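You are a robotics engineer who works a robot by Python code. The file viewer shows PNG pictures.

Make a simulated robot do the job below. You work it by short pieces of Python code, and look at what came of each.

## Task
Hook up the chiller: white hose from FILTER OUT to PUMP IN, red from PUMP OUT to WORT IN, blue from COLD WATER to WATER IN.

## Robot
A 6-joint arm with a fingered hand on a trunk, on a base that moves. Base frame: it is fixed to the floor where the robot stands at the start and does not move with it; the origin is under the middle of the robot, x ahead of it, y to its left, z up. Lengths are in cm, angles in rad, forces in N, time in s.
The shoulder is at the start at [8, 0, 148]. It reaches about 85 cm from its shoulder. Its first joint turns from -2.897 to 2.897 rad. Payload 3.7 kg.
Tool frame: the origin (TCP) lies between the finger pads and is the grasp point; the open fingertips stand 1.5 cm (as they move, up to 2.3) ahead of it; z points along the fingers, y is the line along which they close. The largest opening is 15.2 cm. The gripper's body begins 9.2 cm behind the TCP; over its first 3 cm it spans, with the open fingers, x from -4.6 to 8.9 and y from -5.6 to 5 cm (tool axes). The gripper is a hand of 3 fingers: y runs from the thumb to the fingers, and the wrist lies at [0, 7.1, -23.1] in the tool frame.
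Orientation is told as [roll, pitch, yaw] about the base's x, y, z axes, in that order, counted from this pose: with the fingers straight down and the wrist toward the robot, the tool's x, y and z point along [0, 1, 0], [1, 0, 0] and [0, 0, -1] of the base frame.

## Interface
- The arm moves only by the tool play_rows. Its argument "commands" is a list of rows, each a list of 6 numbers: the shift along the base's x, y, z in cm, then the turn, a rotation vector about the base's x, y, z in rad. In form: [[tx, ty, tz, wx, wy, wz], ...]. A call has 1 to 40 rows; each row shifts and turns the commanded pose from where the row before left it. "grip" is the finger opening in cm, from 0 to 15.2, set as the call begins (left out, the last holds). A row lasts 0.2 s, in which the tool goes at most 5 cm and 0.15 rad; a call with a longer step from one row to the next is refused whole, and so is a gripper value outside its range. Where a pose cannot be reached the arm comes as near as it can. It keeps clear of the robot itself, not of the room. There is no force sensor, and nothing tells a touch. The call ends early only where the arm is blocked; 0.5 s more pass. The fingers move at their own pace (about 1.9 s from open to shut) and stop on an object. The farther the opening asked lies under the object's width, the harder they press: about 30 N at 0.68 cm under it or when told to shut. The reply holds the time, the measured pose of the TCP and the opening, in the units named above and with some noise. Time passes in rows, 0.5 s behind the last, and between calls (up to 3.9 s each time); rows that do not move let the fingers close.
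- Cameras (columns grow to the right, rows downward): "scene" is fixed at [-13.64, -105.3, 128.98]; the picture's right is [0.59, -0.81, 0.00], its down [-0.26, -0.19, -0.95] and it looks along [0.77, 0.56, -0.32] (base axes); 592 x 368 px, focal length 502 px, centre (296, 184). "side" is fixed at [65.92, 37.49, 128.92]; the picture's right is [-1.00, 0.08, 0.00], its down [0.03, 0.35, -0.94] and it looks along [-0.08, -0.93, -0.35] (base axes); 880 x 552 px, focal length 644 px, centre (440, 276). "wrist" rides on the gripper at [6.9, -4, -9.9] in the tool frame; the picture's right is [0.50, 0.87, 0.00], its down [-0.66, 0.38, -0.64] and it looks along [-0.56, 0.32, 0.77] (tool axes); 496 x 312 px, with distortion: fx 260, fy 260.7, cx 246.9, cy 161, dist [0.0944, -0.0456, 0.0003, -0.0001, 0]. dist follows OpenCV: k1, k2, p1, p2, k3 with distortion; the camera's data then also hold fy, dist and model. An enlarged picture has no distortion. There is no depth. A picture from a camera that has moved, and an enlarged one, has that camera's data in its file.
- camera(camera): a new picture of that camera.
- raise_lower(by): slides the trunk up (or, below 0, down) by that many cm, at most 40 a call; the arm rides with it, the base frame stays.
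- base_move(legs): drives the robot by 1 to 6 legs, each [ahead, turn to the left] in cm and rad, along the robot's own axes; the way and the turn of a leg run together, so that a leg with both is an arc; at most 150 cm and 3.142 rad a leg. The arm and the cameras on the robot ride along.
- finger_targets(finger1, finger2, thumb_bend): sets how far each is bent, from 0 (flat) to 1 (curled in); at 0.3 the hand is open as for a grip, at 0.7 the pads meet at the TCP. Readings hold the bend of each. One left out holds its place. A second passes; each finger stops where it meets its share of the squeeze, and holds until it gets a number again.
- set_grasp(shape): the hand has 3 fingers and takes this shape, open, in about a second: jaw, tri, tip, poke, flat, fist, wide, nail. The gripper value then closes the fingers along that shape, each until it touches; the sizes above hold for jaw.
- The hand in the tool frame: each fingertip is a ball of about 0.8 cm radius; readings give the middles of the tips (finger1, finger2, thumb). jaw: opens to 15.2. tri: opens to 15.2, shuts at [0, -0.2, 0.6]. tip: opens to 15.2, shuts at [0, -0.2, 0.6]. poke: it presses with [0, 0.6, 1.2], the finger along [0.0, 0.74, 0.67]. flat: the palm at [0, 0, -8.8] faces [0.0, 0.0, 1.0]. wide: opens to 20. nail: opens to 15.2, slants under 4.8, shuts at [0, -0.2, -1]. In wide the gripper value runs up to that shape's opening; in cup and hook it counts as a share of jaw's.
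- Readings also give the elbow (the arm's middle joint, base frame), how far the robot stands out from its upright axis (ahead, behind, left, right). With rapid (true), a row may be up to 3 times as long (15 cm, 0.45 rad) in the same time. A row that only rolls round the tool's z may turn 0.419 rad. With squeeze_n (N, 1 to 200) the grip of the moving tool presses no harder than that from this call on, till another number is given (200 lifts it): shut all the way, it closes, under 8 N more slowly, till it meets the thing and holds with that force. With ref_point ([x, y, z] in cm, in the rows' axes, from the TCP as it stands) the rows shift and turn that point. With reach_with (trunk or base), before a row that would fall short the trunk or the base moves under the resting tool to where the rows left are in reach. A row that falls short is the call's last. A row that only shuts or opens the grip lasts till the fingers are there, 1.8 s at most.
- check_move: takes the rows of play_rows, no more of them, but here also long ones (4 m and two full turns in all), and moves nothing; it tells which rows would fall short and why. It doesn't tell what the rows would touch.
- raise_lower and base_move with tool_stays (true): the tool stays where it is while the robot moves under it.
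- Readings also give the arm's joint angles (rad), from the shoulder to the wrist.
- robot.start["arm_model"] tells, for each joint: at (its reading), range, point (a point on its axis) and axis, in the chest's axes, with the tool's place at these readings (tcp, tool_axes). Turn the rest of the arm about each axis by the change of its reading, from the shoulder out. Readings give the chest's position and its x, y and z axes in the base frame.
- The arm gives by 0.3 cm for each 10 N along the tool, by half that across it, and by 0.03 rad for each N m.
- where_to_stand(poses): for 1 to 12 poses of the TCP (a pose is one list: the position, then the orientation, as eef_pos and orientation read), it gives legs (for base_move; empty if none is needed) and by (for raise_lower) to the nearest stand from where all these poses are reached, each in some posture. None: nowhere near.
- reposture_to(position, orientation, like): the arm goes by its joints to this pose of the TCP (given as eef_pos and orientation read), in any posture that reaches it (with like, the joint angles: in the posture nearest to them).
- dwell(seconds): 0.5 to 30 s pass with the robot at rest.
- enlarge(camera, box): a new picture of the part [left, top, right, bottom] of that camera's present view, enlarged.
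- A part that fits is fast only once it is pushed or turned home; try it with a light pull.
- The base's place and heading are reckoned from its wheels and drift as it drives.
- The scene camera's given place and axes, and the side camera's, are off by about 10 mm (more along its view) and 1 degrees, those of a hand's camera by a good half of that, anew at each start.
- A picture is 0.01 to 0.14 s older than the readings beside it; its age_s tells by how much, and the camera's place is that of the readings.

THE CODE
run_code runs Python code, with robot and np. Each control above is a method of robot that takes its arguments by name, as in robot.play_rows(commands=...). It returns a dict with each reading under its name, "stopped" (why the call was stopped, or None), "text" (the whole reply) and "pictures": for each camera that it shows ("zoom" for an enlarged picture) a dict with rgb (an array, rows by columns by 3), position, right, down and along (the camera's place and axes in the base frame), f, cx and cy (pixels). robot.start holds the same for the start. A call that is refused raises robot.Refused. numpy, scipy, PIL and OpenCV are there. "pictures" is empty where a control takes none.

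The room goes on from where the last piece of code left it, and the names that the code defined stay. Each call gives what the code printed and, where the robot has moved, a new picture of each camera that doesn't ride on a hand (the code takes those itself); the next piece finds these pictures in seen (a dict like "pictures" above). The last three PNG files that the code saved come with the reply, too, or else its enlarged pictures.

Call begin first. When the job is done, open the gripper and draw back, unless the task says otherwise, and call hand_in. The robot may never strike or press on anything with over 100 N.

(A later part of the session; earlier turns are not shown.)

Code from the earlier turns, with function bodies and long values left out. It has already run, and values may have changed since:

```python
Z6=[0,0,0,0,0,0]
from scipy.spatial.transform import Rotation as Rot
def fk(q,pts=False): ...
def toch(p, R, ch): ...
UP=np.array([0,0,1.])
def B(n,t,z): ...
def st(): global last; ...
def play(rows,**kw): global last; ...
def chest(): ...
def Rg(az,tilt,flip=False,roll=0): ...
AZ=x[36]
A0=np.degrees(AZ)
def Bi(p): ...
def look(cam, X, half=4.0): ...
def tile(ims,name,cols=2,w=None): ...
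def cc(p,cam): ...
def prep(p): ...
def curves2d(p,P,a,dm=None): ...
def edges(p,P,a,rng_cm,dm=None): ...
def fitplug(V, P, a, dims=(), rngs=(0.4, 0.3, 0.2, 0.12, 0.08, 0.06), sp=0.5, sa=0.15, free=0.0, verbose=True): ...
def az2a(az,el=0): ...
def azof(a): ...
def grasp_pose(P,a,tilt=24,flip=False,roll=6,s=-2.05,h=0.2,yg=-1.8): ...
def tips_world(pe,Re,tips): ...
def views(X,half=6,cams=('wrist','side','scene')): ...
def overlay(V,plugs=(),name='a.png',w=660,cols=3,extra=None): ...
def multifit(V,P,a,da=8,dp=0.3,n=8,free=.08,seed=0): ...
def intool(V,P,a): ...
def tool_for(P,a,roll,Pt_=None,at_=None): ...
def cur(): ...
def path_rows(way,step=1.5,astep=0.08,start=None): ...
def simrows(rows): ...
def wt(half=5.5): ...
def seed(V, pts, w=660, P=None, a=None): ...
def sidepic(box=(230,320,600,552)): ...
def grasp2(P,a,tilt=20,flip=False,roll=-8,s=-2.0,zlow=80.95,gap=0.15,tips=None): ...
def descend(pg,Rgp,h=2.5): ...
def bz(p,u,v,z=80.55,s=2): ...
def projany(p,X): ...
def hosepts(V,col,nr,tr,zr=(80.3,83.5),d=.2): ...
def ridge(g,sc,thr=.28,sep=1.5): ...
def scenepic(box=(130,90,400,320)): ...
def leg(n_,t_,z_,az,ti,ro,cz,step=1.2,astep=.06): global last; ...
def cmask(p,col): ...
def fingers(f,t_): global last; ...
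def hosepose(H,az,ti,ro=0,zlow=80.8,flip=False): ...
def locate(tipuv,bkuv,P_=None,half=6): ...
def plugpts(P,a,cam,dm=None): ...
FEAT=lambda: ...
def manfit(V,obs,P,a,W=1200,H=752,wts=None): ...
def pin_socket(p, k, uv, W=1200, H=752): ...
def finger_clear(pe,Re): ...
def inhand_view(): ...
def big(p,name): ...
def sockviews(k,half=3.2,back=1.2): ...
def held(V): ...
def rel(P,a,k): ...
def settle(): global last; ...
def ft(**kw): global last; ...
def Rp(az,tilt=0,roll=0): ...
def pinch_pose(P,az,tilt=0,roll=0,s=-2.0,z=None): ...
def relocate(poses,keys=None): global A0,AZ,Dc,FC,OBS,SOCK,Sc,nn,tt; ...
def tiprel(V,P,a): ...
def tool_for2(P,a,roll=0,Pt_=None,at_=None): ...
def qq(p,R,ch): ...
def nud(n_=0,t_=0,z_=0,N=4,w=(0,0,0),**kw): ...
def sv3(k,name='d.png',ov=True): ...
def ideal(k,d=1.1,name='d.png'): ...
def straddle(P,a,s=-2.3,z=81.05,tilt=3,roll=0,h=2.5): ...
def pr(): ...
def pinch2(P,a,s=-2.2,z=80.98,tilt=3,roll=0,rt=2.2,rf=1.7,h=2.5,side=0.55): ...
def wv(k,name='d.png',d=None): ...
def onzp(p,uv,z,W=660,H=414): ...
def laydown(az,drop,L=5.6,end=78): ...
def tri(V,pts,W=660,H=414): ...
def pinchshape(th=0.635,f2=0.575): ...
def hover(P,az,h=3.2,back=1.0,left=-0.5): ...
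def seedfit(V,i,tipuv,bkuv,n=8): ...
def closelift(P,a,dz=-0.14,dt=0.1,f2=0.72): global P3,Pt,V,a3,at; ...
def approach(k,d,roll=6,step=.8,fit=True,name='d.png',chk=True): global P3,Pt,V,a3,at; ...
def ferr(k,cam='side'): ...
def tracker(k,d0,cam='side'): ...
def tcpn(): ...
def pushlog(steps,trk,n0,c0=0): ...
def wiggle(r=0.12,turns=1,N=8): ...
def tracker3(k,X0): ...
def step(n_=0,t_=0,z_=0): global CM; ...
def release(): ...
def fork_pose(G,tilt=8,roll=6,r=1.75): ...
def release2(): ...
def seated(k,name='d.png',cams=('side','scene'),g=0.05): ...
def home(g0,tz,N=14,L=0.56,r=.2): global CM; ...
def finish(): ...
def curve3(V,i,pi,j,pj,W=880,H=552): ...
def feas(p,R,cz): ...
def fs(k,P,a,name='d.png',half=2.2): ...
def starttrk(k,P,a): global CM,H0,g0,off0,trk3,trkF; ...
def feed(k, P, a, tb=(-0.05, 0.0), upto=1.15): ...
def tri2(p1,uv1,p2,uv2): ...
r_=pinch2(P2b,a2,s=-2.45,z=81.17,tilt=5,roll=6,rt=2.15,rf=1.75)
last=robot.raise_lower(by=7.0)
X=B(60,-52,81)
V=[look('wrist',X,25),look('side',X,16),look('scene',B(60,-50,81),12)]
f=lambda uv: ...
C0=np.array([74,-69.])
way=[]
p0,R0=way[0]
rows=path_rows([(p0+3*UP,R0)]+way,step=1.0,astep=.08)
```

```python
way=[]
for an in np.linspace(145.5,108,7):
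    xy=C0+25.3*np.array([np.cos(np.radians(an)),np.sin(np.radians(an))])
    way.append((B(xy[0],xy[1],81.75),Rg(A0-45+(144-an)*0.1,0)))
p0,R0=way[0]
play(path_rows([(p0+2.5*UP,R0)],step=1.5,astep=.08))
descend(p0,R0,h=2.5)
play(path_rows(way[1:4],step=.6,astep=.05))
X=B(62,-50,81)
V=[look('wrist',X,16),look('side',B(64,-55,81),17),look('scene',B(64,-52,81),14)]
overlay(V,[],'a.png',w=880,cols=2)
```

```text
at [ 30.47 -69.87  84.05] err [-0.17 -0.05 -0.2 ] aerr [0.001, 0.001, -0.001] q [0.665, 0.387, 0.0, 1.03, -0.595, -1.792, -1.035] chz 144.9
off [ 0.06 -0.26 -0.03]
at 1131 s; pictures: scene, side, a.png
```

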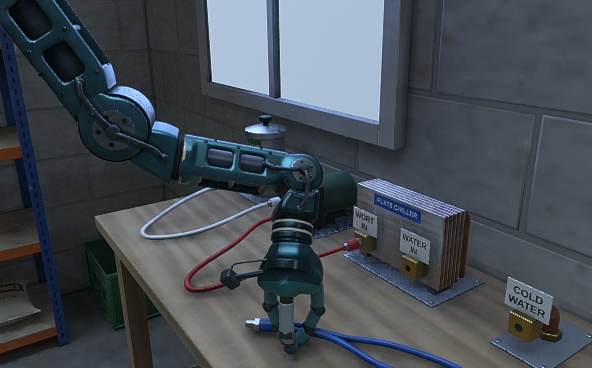

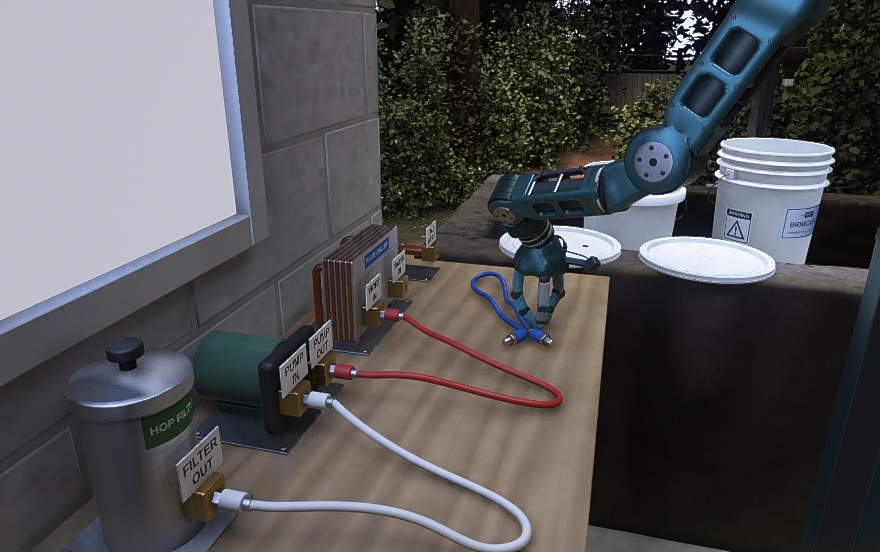

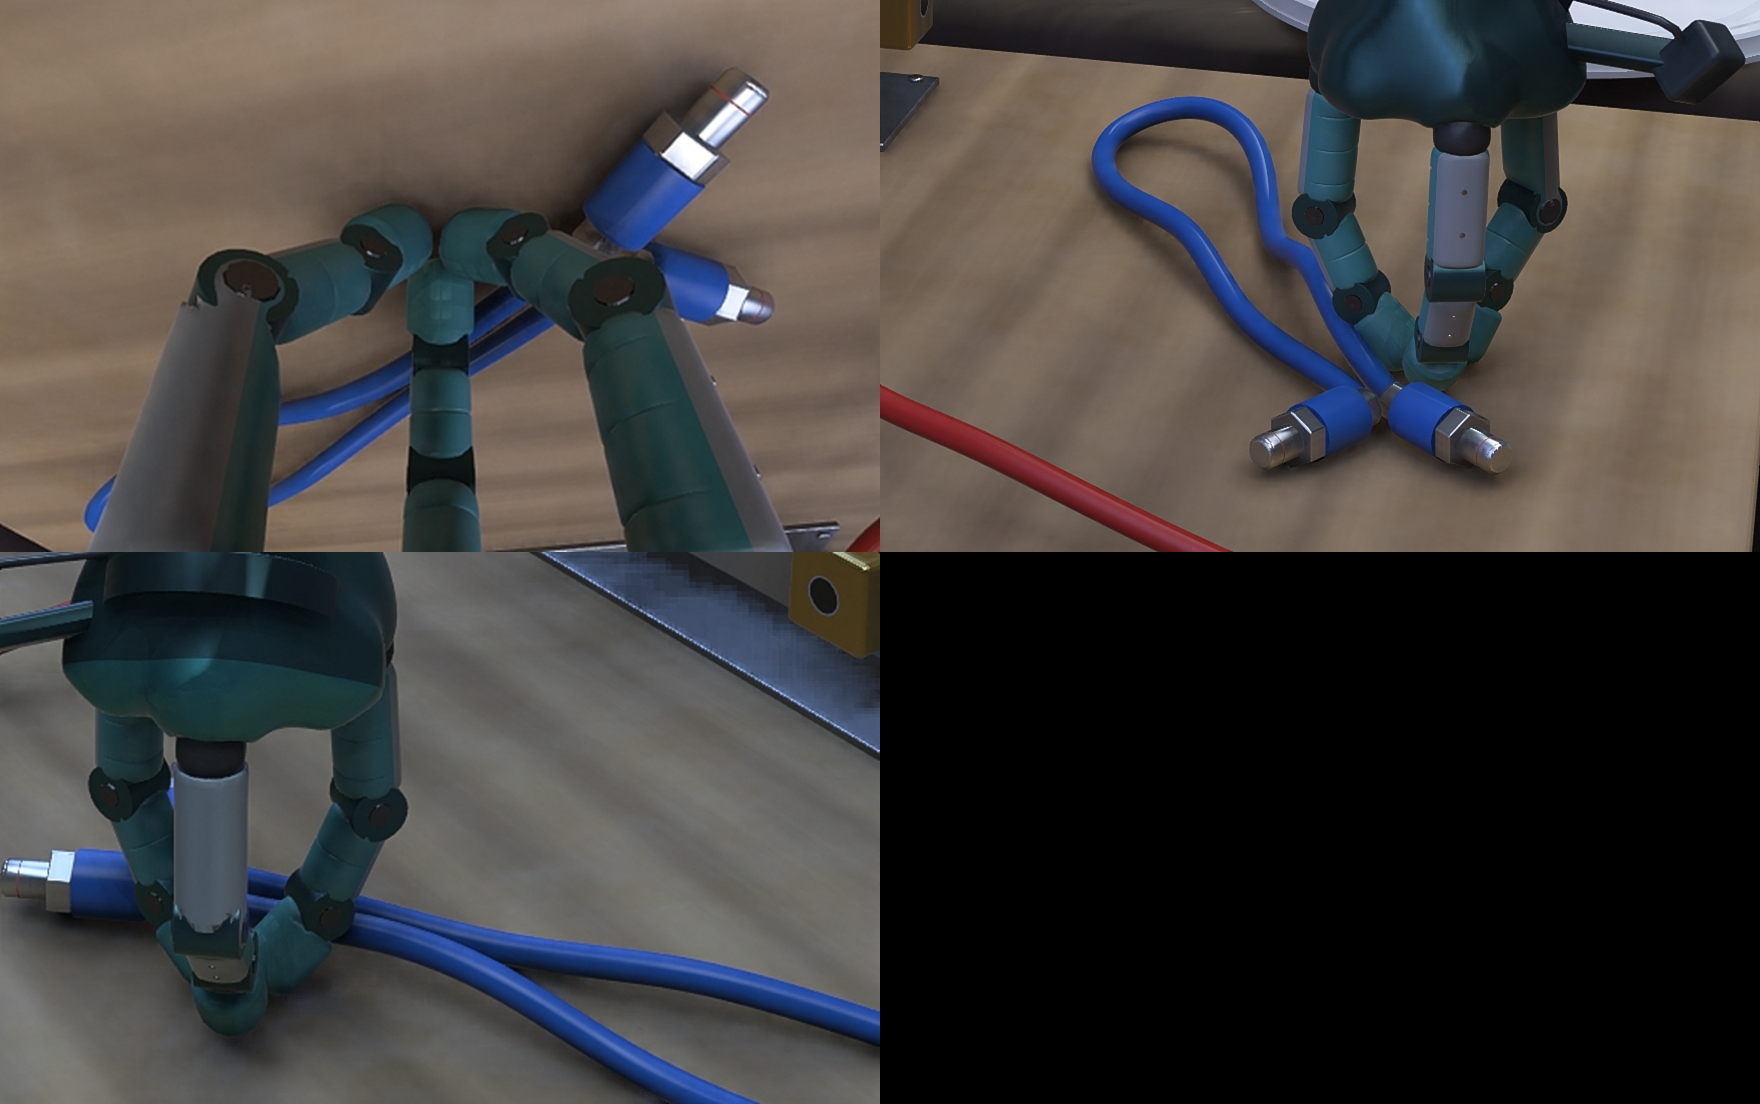

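```python
w2=[(B(62.5,-46.8,81.75),Rg(A0-42,0)),(B(66,-46.0,81.75),Rg(A0-41,0)),(B(68.0,-46.0,81.75),Rg(A0-40,2))]
rows=path_rows(w2,step=.6,astep=.05)
if simrows(rows):play(rows)
X=B(68,-50,81)
V=[look('wrist',X,16),look('side',B(68,-55,81),17),look('scene',B(68,-52,81),16)]
overlay(V,[],'a.png',w=880,cols=2)
```

```text
sim ok: rows 17 min margin 0.59 elbow z 113.0 q [ 0.28  0.56  0.63 -0.76 -1.26 -1.28]
at 1134 s; pictures: scene, side, a.png
```

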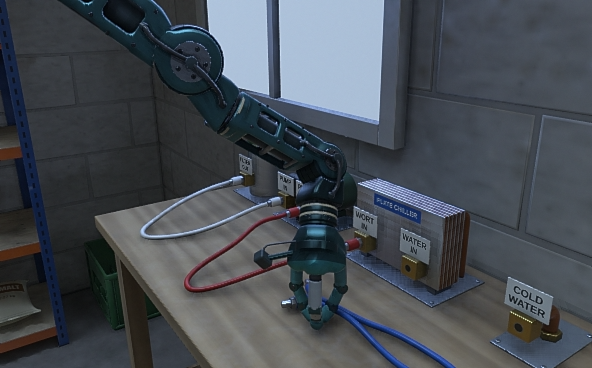

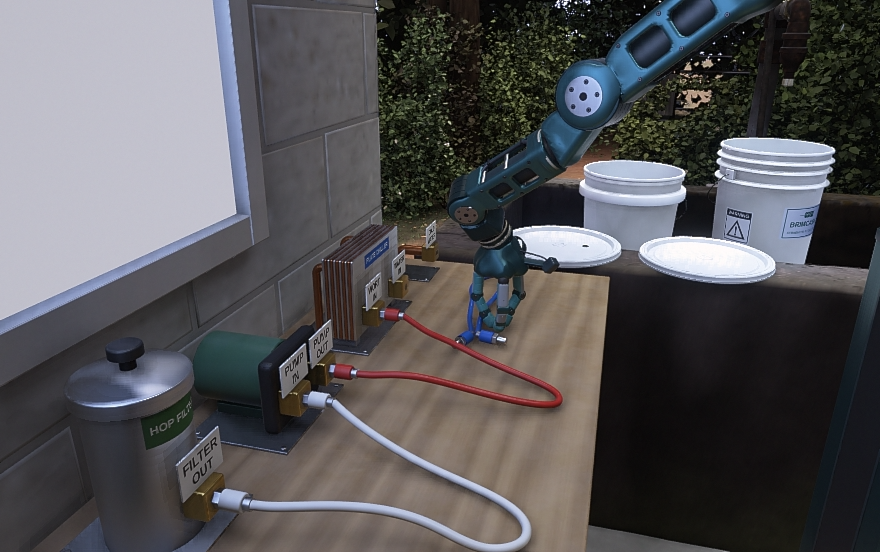

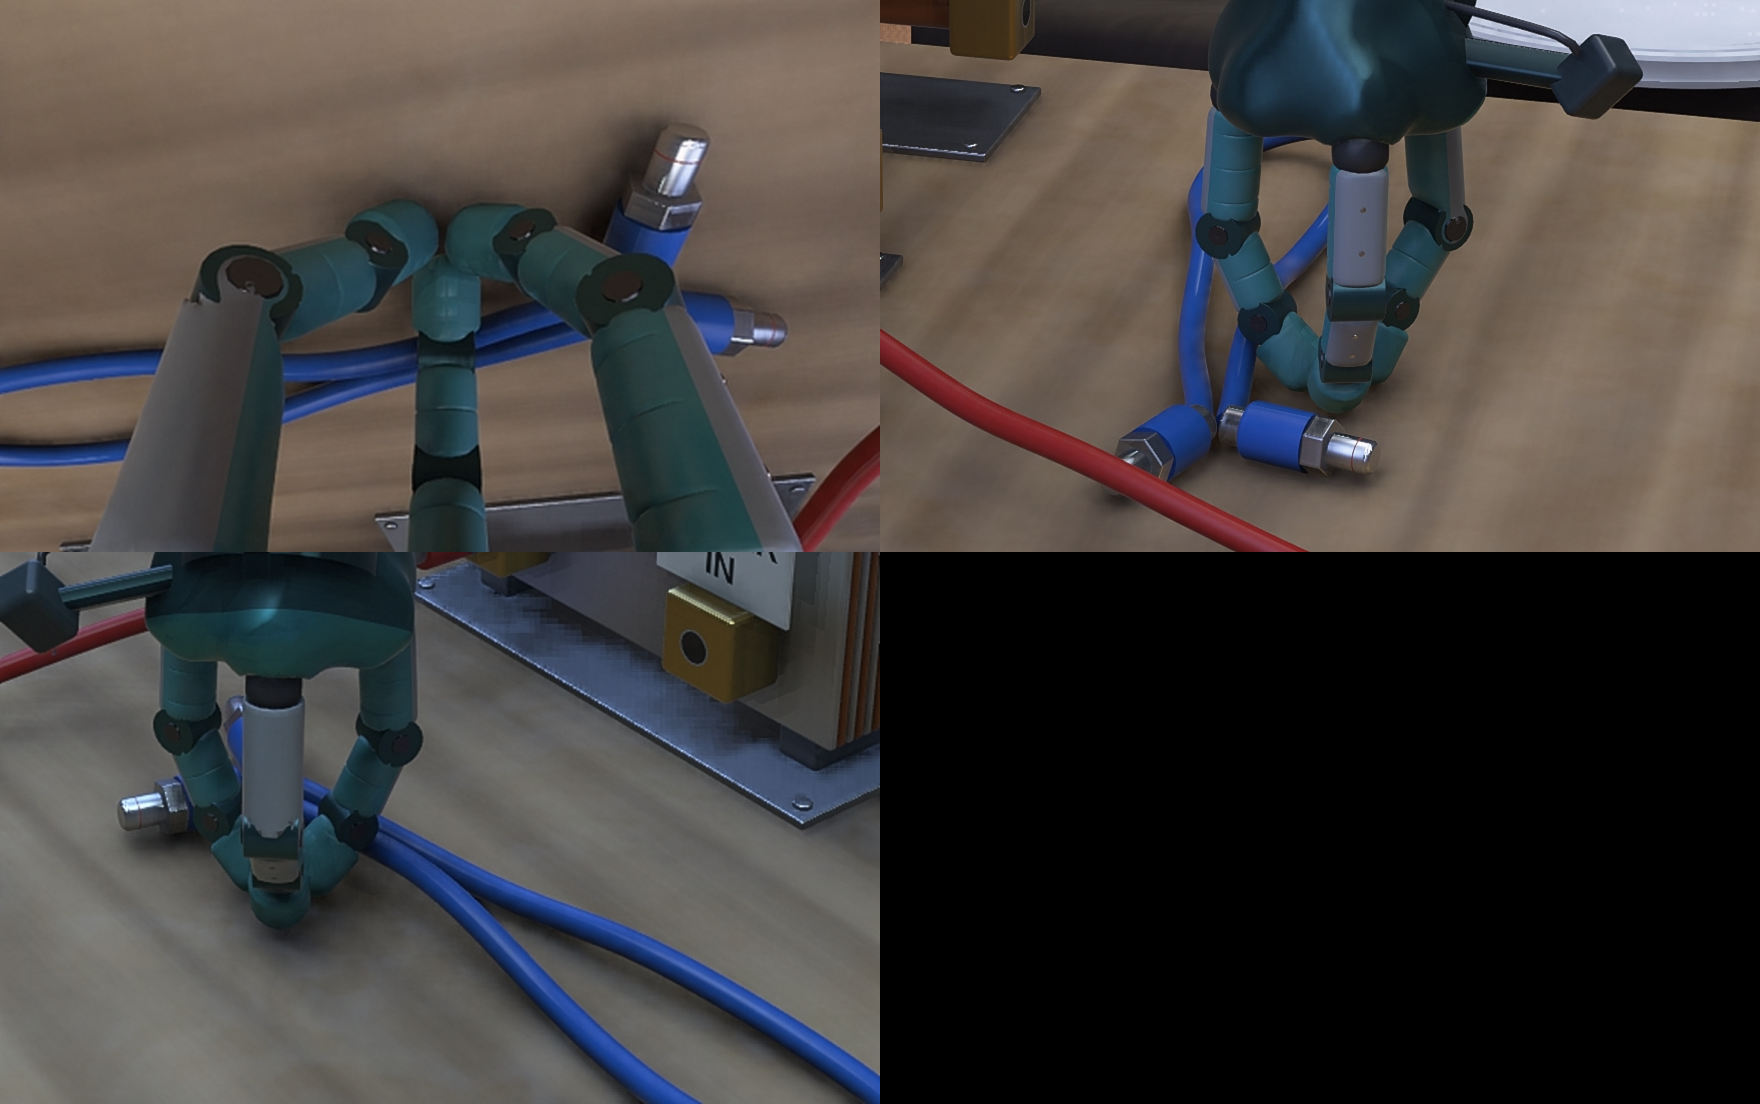

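```python
nud(-0.6,-0.8,0.3,2);nud(-0.5,-0.5,5,5)
rows=path_rows([(B(68,-40,97),Rg(A0-10,15)),(B(72,-27,104),Rg(A0+15,22))],step=3,astep=.12)
if simrows(rows):
    play(rows)
    h0=last['robot x, y, heading'][2]-AZ
    last=robot.base_move(legs=[[0,r_(45)-h0],[-16.6,0],[0,r_(-90)],[16.4,0],[0,r_(45)]])
    print(last['stopped'],last['robot x, y, heading'],Bi(np.r_[last['robot x, y, heading'][:2],0]),np.degrees(last['robot x, y, heading'][2])-A0,Bi(st()[0]),last['stands out'])
```

```text
sim ok: rows 12 min margin 0.49 elbow z 111.8 q [-0.09  0.17  2.01 -0.52 -1.41 -2.16]
Traceback (most recent call last):
  File "code235", line 6, in <module>
    last=robot.base_move(legs=[[0,r_(45)-h0],[-16.6,0],[0,r_(-90)],[16.4,0],[0,r_(45)]])
                                  ~~^^^^
TypeError: 'tuple' object is not callable
at 1139 s; pictures: scene, side
```

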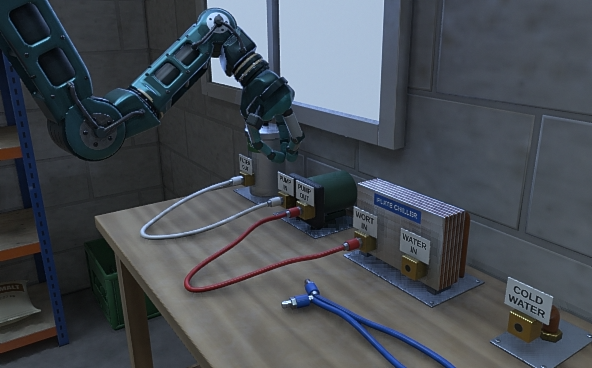

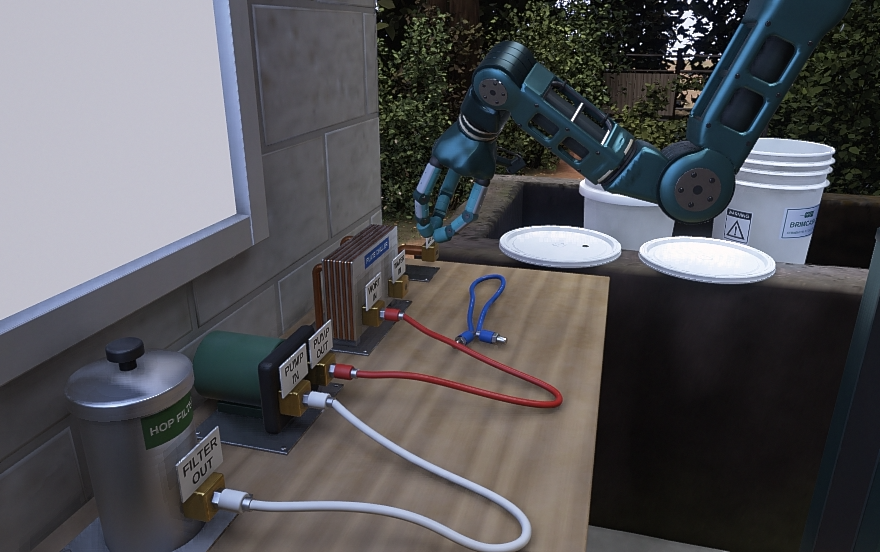

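```python
rad=np.radians
last=robot.base_move(legs=[[0,float(rad(45)-h0)],[-16.8,0],[0,float(rad(-90))],[16.6,0],[0,float(rad(45))]])
print(last['stopped'],last['robot x, y, heading'],Bi(np.r_[last['robot x, y, heading'][:2],0]),np.degrees(last['robot x, y, heading'][2])-A0,Bi(st()[0]),last['stands out'])
if not last['stopped']:
    last=robot.raise_lower(by=-7.0)
    fingers(0.35,0.35)
    poses=[(B(70,-50,93),Rg(A0+5,22)),(B(71,-58,92),Rg(A0-12,25)),(B(71,-66,92),Rg(A0+10,22)),(B(70,-71,92),Rg(A0-15,22)),(B(72,-70,91),Rg(A0+20,15))]
    relocate(poses,keys=['water','cold'])
```

```text
None [-0.52, -54.13, -0.369] [ 18.47 -50.88   0.  ] -0.6416845562625397 [ 71.79 -52.01 103.82] [56.3, 26.8, 30.4, 30.4]
{'gripper_width': 11.46, 'bend': [0.35, 0.35, 0.35], 'fingertips': [[6.46, 3.68, 0.59], [-6.58, 3.72, 0.6], [0.01, -7.5, 0.61]]}
jpath 2 min z 93.0 max n 71.7 q [-0.22  0.2   1.85 -0.75 -1.72 -1.56]
at [ 47.99 -71.25  93.12] err [-0.07  0.1   0.12] aerr [0.006, -0.004, 0.001] q [-0.192, 0.281, 0.0, 1.785, -0.686, -1.976, -1.236] chz 138.05
0 ['water']
jpath 3 min z 92.0 max n 71.0 q [-0.06  0.23  1.75 -0.79 -1.71 -1.38]
at [ 46.09 -79.23  92.02] err [-0.1  -0.04  0.02] aerr [0.003, 0.004, 0.001] q [-0.028, 0.305, 0.0, 1.689, -0.688, -1.96, -1.063] chz 138.05
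1 ['water', 'cold']
jpath 9 min z 91.5 max n 71.4 q [ 0.26  0.22  1.78 -0.48 -1.38 -1.94]
at [ 43.37 -86.79  92.09] err [-0.02 -0.1   0.09] aerr [0.0, 0.004, 0.001] q [0.244, 0.307, 0.0, 1.7, -0.546, -1.662, -1.6] chz 138.05
2 ['water', 'cold']
jpath 2 min z 91.9 max n 70.9 q [ 0.28  0.29  1.68 -0.69 -1.57 -1.6 ]
at [ 40.6  -90.92  92.07] err [-0.1   0.1   0.07] aerr [-0.008, -0.006, -0.006] q [0.288, 0.37, 0.0, 1.597, -0.651, -1.822, -1.269] chz 138.05
3 ['cold']
jpath 11 min z 91.0 max n 72.0 q [ 0.36  0.34  1.61 -0.38 -1.3  -2.21]
at [ 42.89 -90.8   91.18] err [-0.04 -0.02  0.18] aerr [0.004, 0.003, -0.002] q [0.326, 0.415, 0.0, 1.511, -0.51, -1.552, -1.834] chz 138.05
4 ['water', 'cold']
drift [-0.1  -0.14 -0.13] deg -0.19 cost 8.6 n 8 sd [0.042, 0.038, 0.037, 0.002]
{'filter': array([84.04, 13.21, 85.48]), 'pin': array([84.03, -6.66, 85.5 ]), 'pout': array([ 84.04, -14.63,  85.49]), 'wort': array([ 84.03, -35.07,  85.5 ]), 'water': array([ 84.02, -48.08,  85.51]), 'cold': array([ 84.04, -69.67,  85.5 ])}
at 1169 s; pictures: scene, side, 2822_zoom.png, 2826_zoom.png, 2827_zoom.png
```

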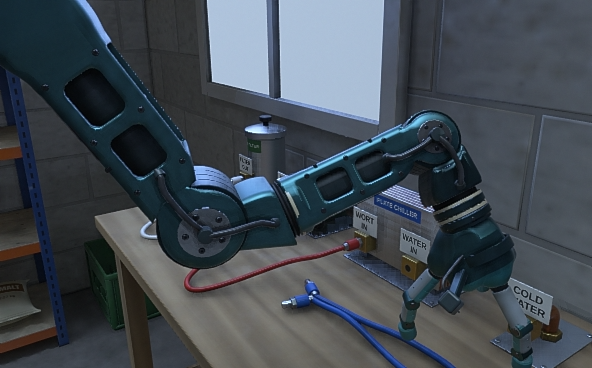

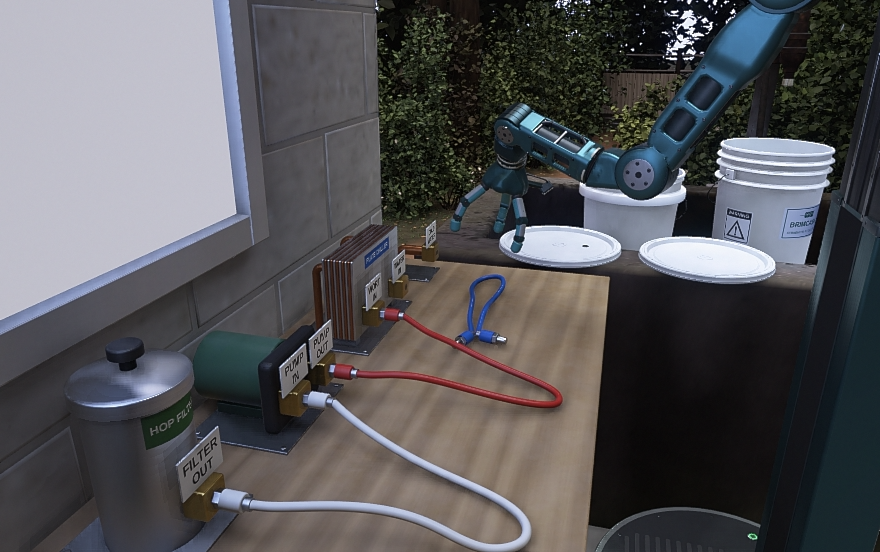

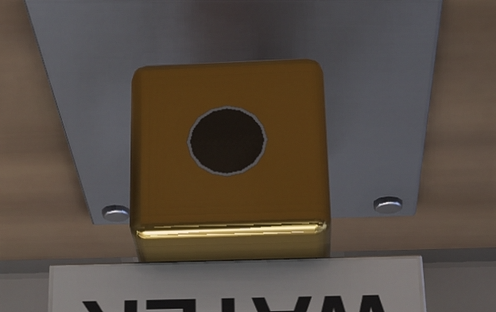

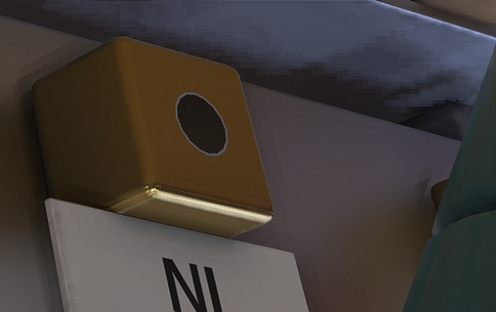

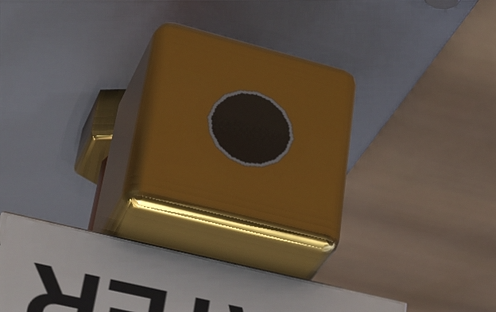

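```python
q=np.array(last['joint angles']);p,R=st();pc,Rc=toch(p,R,chest());pf,Rf=fk(q)[:2]
print(q,pc,pf,Rot.from_matrix(Rf.T@Rc).as_rotvec())
print({k_:v for k_,v in last.items() if k_ not in('pictures','text')})
print(robot.start['arm_model'])
```

```text
[ 0.33  0.41  0.    1.51 -0.51 -1.55 -1.83] [ 53.73 -18.57 -46.87] [ 53.59 -18.5  -47.07] [ 0.    0.   -0.43]
{'stopped': None, 'time': 1168.6, 'eef_pos': [42.89, -90.8, 91.18], 'orientation': [-0.235, -0.109, 1.147], 'gripper_width': 11.46, 'shape': 'fingers', 'bend': [0.35, 0.35, 0.35], 'fingertips': [[6.46, 3.68, 0.59], [-6.58, 3.72, 0.6], [0.01, -7.5, 0.61]], 'joint angles': [0.326, 0.415, 0.0, 1.511, -0.51, -1.552, -1.834], 'elbow': [20.03, -67.89, 108.34], "joints allow a turn about the tool's z of": [0.873, -1.047], 'trunk travel left (down, up)': [-74.1, 9.9], 'robot x, y, heading': [-0.52, -54.13, -0.37], 'stands out': [61.5, 26.8, 30.4, 30.4], 'chest position': [-0.51, -54.08, 138.05], 'chest axes': [[0.9325, -0.3611, -0.0001], [0.3611, 0.9325, 0.0001], [0.0, -0.0002, 1.0]]}
{'at': [1.00514, 0.63513, 0.0, 1.04022, -0.64211, -2.00695, -1.18473], 'range': [[-2.86234, 2.86234], [-1.15192, 2.16421], [0.0, 0.0], [0.03491, 2.56563], [-2.86234, 2.86234], [-2.00713, 0.95993], [-3.00197, 3.00197]], 'point': [[8.0, 0.02, 9.83], [8.0, 0.02, 0.01], [11.25, -5.11, -8.24], [20.36, -19.46, -25.39], [25.02, -26.8, -28.0], [34.51, -41.74, -26.14], [30.01, -41.74, -31.51]], 'axis': [[0.0, -0.0001, -1.0], [-0.8443, -0.5359, 0.0001], [0.0, 0.0, 0.0], [-0.8443, -0.5359, 0.0001], [0.533, -0.8397, 0.1043], [-0.7096, -0.3764, 0.5957], [-0.6429, -0.0002, -0.766]], 'slides': [False, False, False, False, False, False, False], 'tcp': [27.43, -41.75, -49.2], 'tool_axes': [[0.0, 1.0, -0.0003], [1.0, 0.0, -0.0001], [-0.0001, -0.0003, -1.0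]]}
at 1169 s; pictures: none, as the robot has not moved
```

```python
R0=np.array([[0,1,0],[1,0,0],[0,0,-1.]]).T
q=np.array(last['joint angles']);p,R=st();pc,Rc=toch(p,R,chest());pf,Rf=fk(q)[:2]
print(Rot.from_matrix(Rf.T@Rc).as_rotvec(),Rot.from_matrix(cur()[1].T@R).as_rotvec())
import types,dis
used={}
def names(co):
    s={i.argval for i in dis.get_instructions(co) if i.opname=='LOAD_GLOBAL'}
    for c_ in co.co_consts:
        if isinstance(c_,types.CodeType):s|=names(c_)
    return s
for nm,fn in list(globals().items()):
    if isinstance(fn,types.FunctionType) and fn.__code__.co_filename.startswith('code'):
        for u_ in names(fn.__code__):
            if u_ in globals() and not isinstance(globals()[u_],(types.FunctionType,types.ModuleType,type)):used.setdefault(u_,[]).append(nm)
for u_,v_ in sorted(used.items()):print(u_,v_[:6],type(globals()[u_]).__name__,getattr(globals()[u_],'shape',''))
```

```text
[ 0.  0. -0.] [ 0.  0. -0.]
A0 ['fitplug', 'az2a', 'seed', 'leg', 'hosepose', 'locate'] float64 ()
AT ['fk'] ndarray (7,)
AX ['fk'] ndarray (7, 3)
AZ ['pin_socket', 'relocate'] float64 ()
CM ['step', 'home', 'finish', 'feed'] ndarray (3,)
CRn ['toolfromcam'] ndarray (3, 3)
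CTn ['toolfromcam'] ndarray (3,)
D ['look', 'relocate'] dict 
DM ['plugpts', 'fitplug', 'FEAT', 'manfit'] dict 
Dc ['locate'] dict 
FC ['look', 'cc', 'relocate'] dict 
H0 ['step', 'home', 'finish', 'feed'] ndarray (3,)
HE ['look', 'relocate'] ndarray (6,)
J ['fk', 'ik1', 'margin', 'fm', 'gotoj', 'simrows'] list 
K3 ['fingers', 'sv3', 'ideal'] tuple 
KS ['res'] list 
MAN ['res'] dict 
OBS ['grab', 'res', 'relocate'] list 
P3 ['closelift', 'approach'] ndarray (3,)
PT ['fk'] ndarray (7, 3)
Pt ['tool_for', 'held', 'tool_for2', 'sv3', 'approach'] ndarray (3,)
R0 ['o2R', 'R2o'] ndarray (3, 3)
RG ['ik1', 'ikall', 'margin', 'fm'] ndarray (7, 2)
S ['look', 'relocate'] dict 
SOCK ['grab', 'pin_socket', 'sockviews', 'rel', 'relocate', 'sv3'] dict 
TA0 ['fk'] ndarray (3, 3)
TCP0 ['fk'] ndarray (3,)
UP ['Rgr', 'B', 'fkw', 'ellc', 'circ', 'grasp_pose'] ndarray (3,)
V ['f', 'closelift', 'approach'] list 
a3 ['closelift', 'approach'] ndarray (3,)
at ['tool_for', 'held', 'tool_for2', 'sv3'] ndarray (3,)
bT ['pinch_pose', 'pinch2', 'fork_pose'] ndarray (3,)
g0 ['starttrk', 'feed'] float64 ()
last ['ft', 'st', 'play', 'moveto', 'chest', 'jpath'] dict 
nn ['B', 'gotoj', 'Bi', 'circ', 'hosepts', 'sockviews'] ndarray (3,)
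off0 ['starttrk'] ndarray (3,)
rng ['ikall'] Generator 
robot ['zoom', 'ft', 'play', 'wrist', 'leg', 'fingers'] Robot <function Robot.__getattr__.<locals>.call at 0x7f08a5ca6e80>
tags ['res'] list 
tt ['B', 'Bi', 'hosepts', 'nud', 'wiggle', 'tracker3'] ndarray (3,)
at 1169 s; pictures: none, as the robot has not moved
```

```python
fingers(0.70,0.68)
leg(66,-62,94,-5,5,0,141,step=2,astep=.1)
V=[look('wrist',B(72,-60,81),25),look('side',B(70,-57,81),17),look('scene',B(70,-54,81),20)]
overlay(V,[],'a.png',w=880,cols=2)
```

```text
{'gripper_width': 0.3, 'bend': [0.7, 0.7, 0.68], 'fingertips': [[0.82, 0.36, 0.58], [-0.79, 0.4, 0.57], [0.0, -1.18, 0.64]]}
sim ok: rows 5 min margin 0.18 elbow z 106.3 q [ 0.09  0.29  1.72 -0.73 -1.82 -1.81]
{'eef_pos': [39.86, -81.39, 93.96], 'gripper_width': 0.3, 'stopped': None}
at 1174 s; pictures: scene, side, a.png
```

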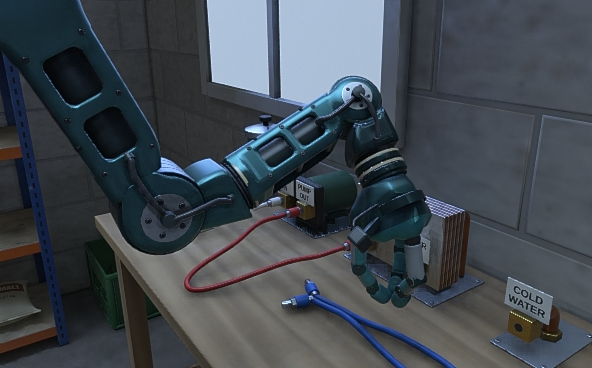

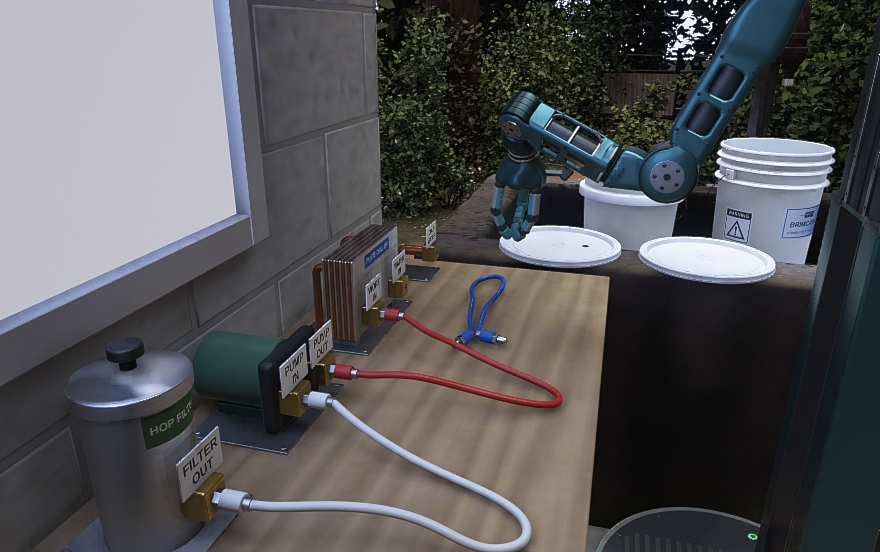

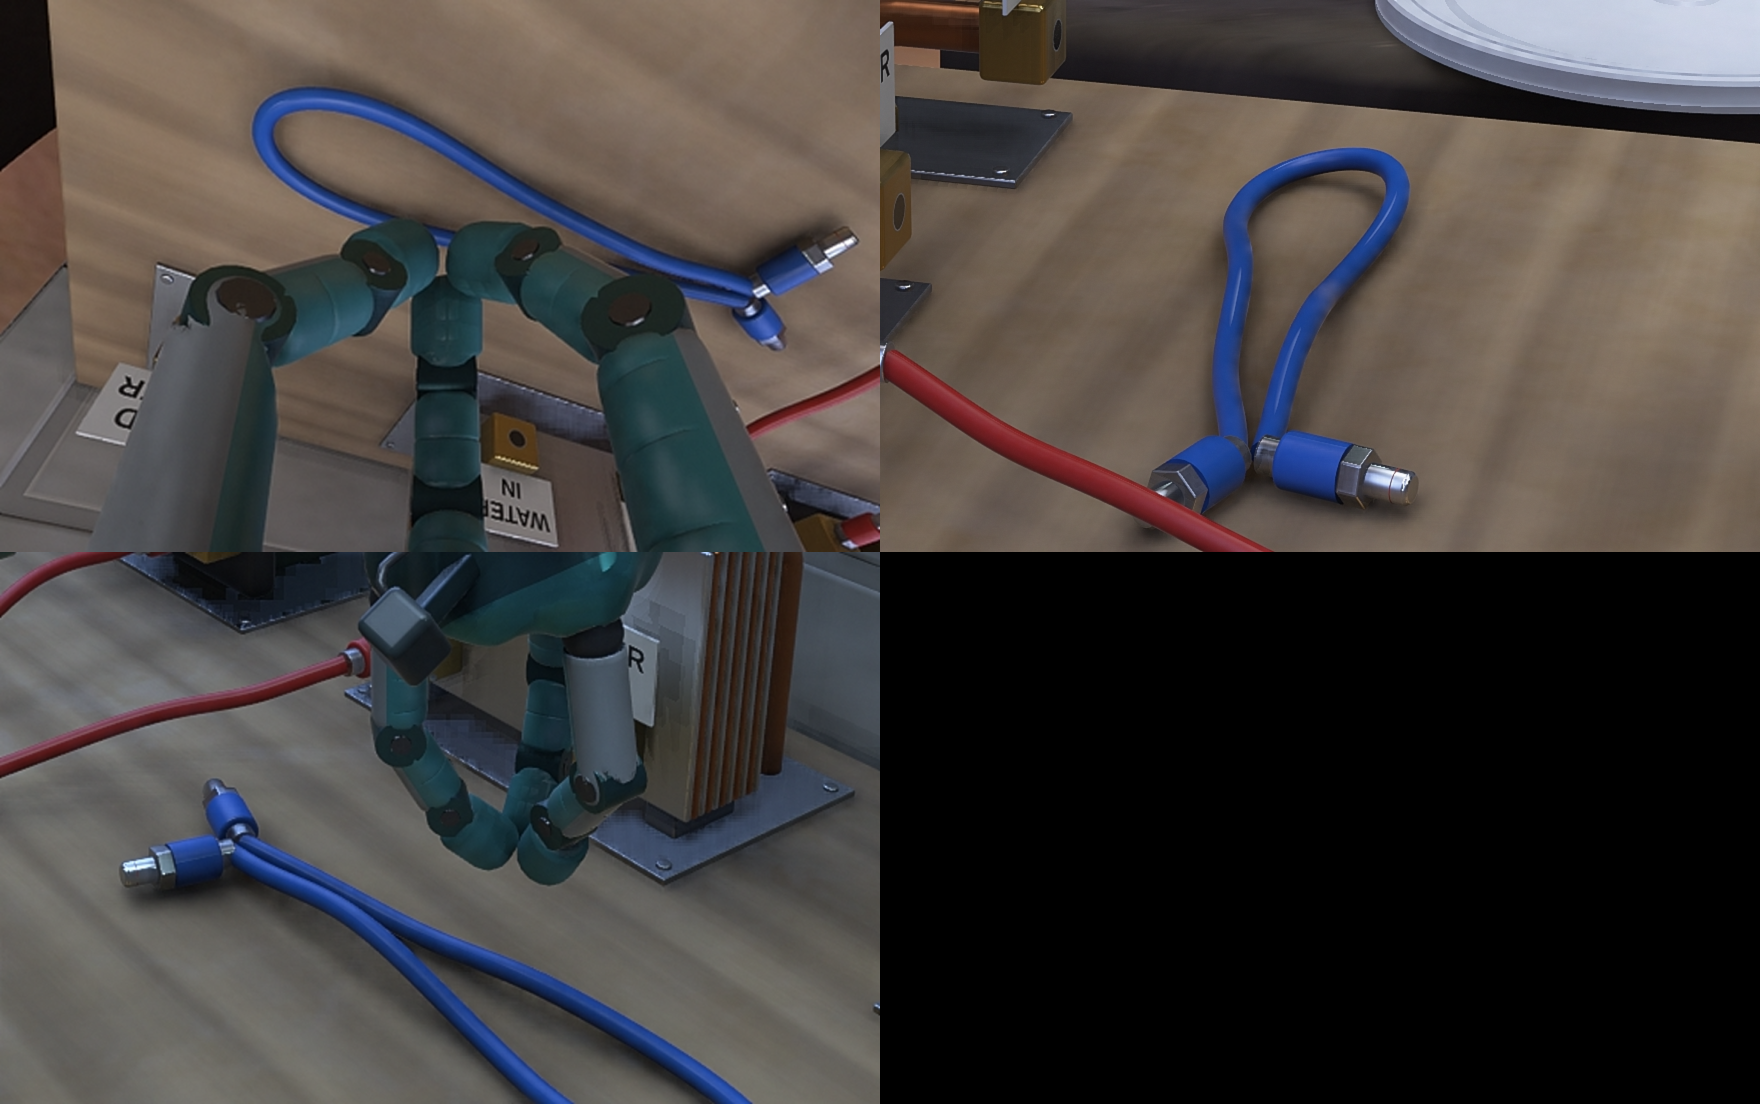

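```python
sidepl=[(1233,430),(1226,360),(1236,300),(1239,255),(1237,215),(1260,185),(1310,166),(1360,158),(1393,170),(1398,200),(1378,240),(1340,282),(1305,325),(1283,380),(1272,430)]
UU=curve3(V,0,[(380,218),(320,196),(280,170),(263,135),(275,106),(310,97),(370,110),(440,145),(500,180),(580,225),(660,262),(740,283)],1,sidepl)
print();UA=curve3(V,2,[(255,840),(330,882),(400,923),(470,953),(560,992),(640,1037),(720,1090)],1,sidepl[:7])
```

```text
[ 72.77 -62.93  82.78] e 0.00
[ 74.03 -66.1   81.23] e 0.01
[ 73.8  -68.44  80.73] e 0.02
[ 76.17 -70.7   74.54] e 0.01
[ 76.74 -71.21  69.59] e 0.01
[ 69.   -67.96  81.28] e 0.00
[ 69.43 -65.24  79.04] e 0.01
[ 72.26 -60.26  73.53] e 0.01
[ 69.01 -57.95  80.92] e 0.00
[ 69.01 -53.1   81.8 ] e 0.00
[ 67.97 -49.29  83.86] e 0.00
[ 65.6  -47.98  87.08] e 0.24

[ 69.65 -41.1   81.46] e 0.26
[ 70.98 -45.24  80.83] e 0.00
[ 71.92 -49.19  80.41] e 0.00
[ 72.5  -53.19  80.85] e 0.00
[ 73.37 -57.77  81.19] e 0.01
[ 71.92 -63.34  83.02] e 0.00
[ 73.61 -66.04  81.54] e 0.00
at 1174 s; pictures: none, as the robot has not moved
```

```python
Cp=np.array([70,-42.]);way=[]
for an in np.linspace(-73,-118,8):
    xy=Cp+25.6*np.array([np.cos(np.radians(an)),np.sin(np.radians(an))])
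    way.append((B(xy[0],xy[1],81.72),Rg(A0+10,3)))
ps,Rs=way[0];print(Bi(ps),Bi(way[-1][0]))
last=robot.raise_lower(by=-4.0)
rows=path_rows([(ps+3*UP,Rs)]+way,step=1.0,astep=.08)
if simrows(rows):
    play(path_rows([(ps+2.5*UP,Rs)],step=1.5,astep=.08))
    descend(ps,Rs,h=2.5)
    play(path_rows(way[1:5],step=.7,astep=.05))
V=[look('wrist',B(68,-58,81),25),look('side',B(66,-55,81),18),look('scene',B(66,-54,81),20)]
overlay(V,[],'a.png',w=880,cols=2)
```

```text
[ 77.48 -66.48  81.72] [ 57.98 -64.6   81.72]
sim ok: rows 38 min margin 0.22 elbow z 102.9 q [ 0.23 -0.    1.78 -0.62 -1.44 -1.99]
at [ 48.95 -89.48  84.25] err [-0.04  0.09  0.03] aerr [0.001, 0.001, -0.003] q [0.175, 0.641, 0.0, 0.89, -0.663, -1.278, -1.791] chz 137.03
off [0.11 0.17 0.17]
at 1184 s; pictures: scene, side, a.png
```

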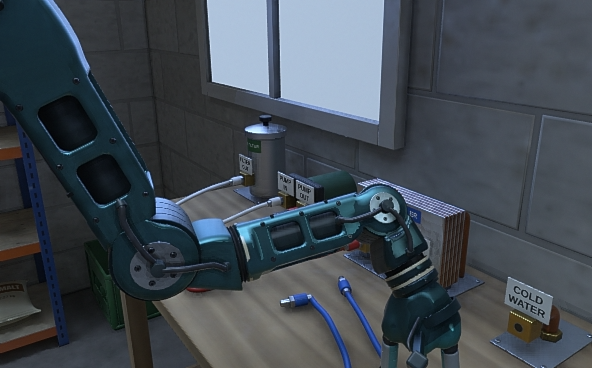

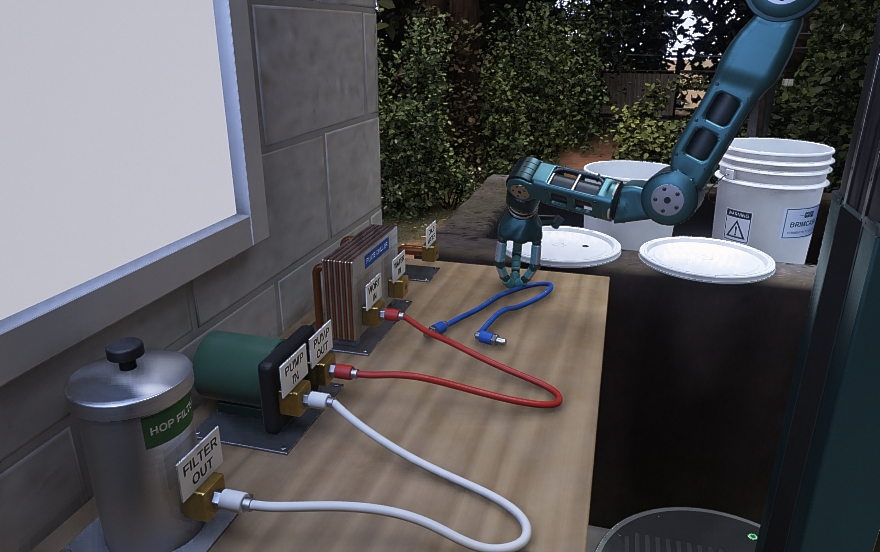

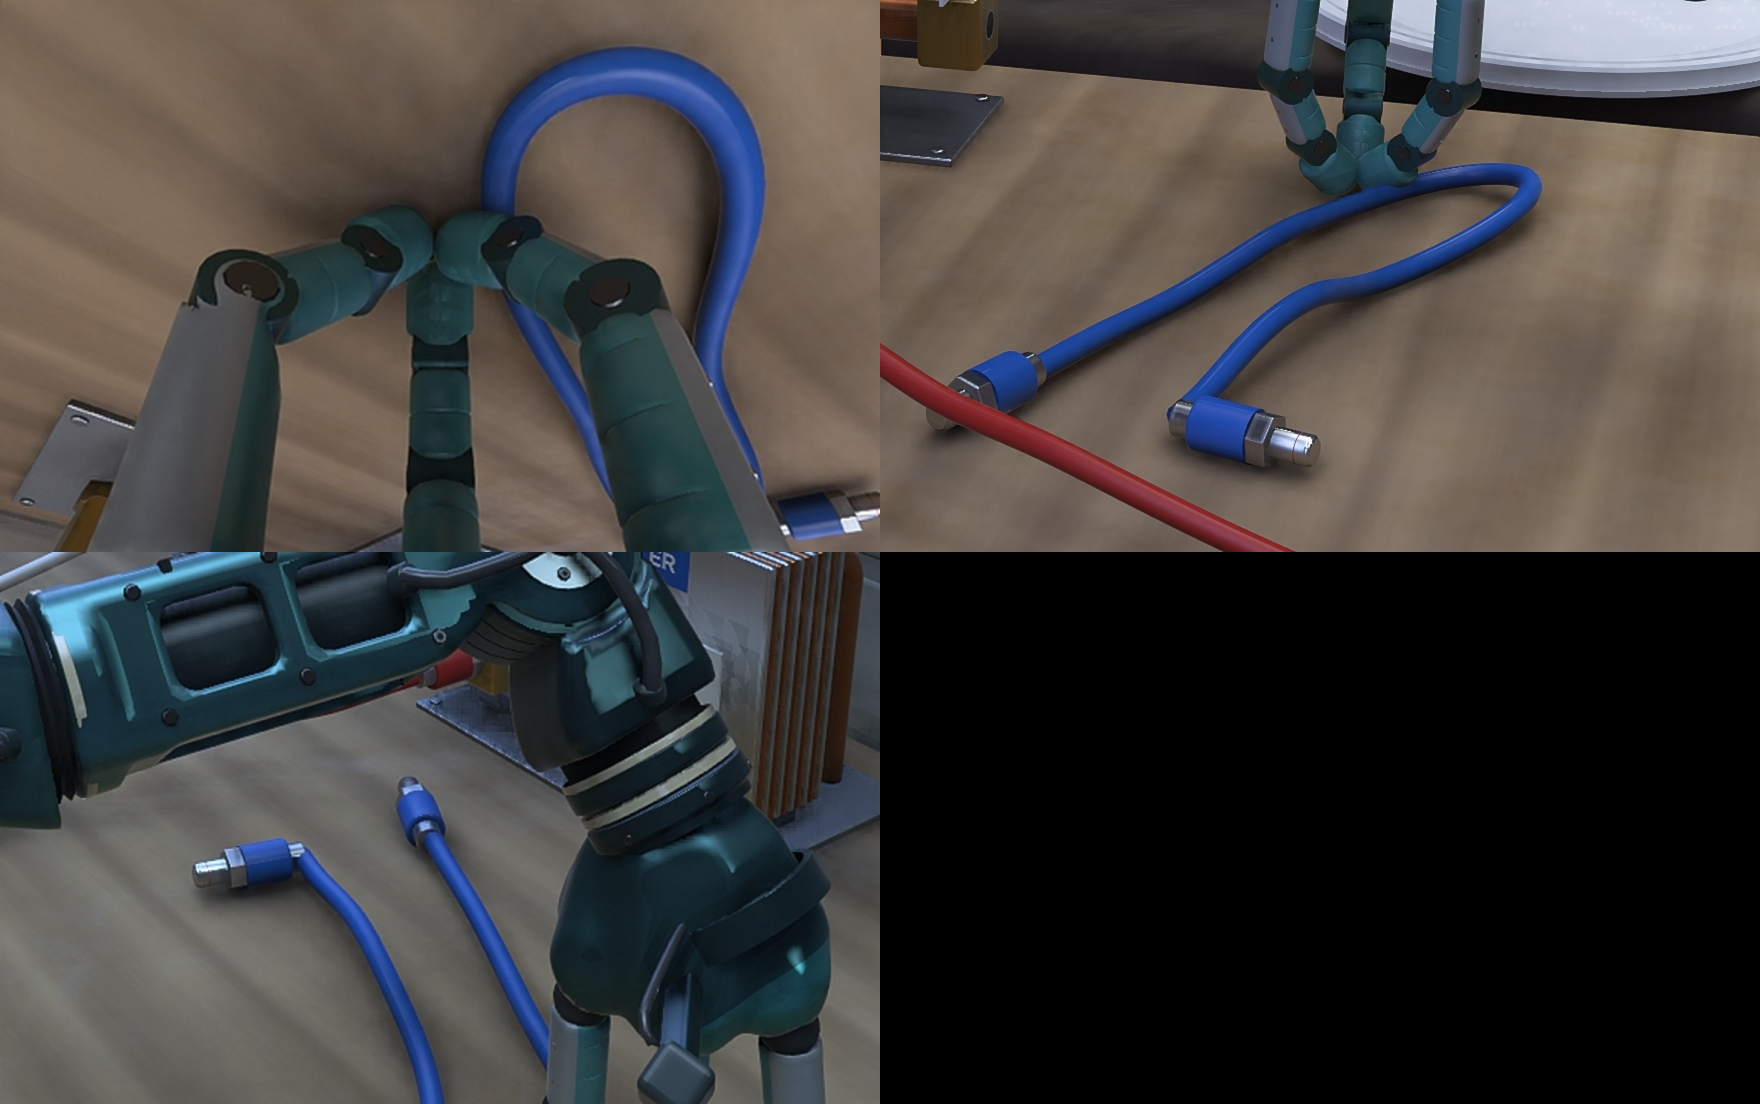

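```python
play(path_rows(way[5:7],step=.7,astep=.05))
nud(0.8,-0.6,0.3,2);nud(0,0,5,4)
leg(68,-56,91,30,5,0,139,step=2,astep=.1)
V=[look('wrist',B(72,-50,81),20),look('side',B(66,-53,81),18),look('scene',B(68,-50,81),16)]
overlay(V,[],'a.png',w=880,cols=2)
```

```text
sim ok: rows 7 min margin 0.45 elbow z 103.6 q [-0.01  0.21  1.78 -0.55 -1.54 -2.18]
{'eef_pos': [43.84, -76.41, 90.83], 'gripper_width': 0.23, 'stopped': None}
at 1192 s; pictures: scene, side, a.png
```

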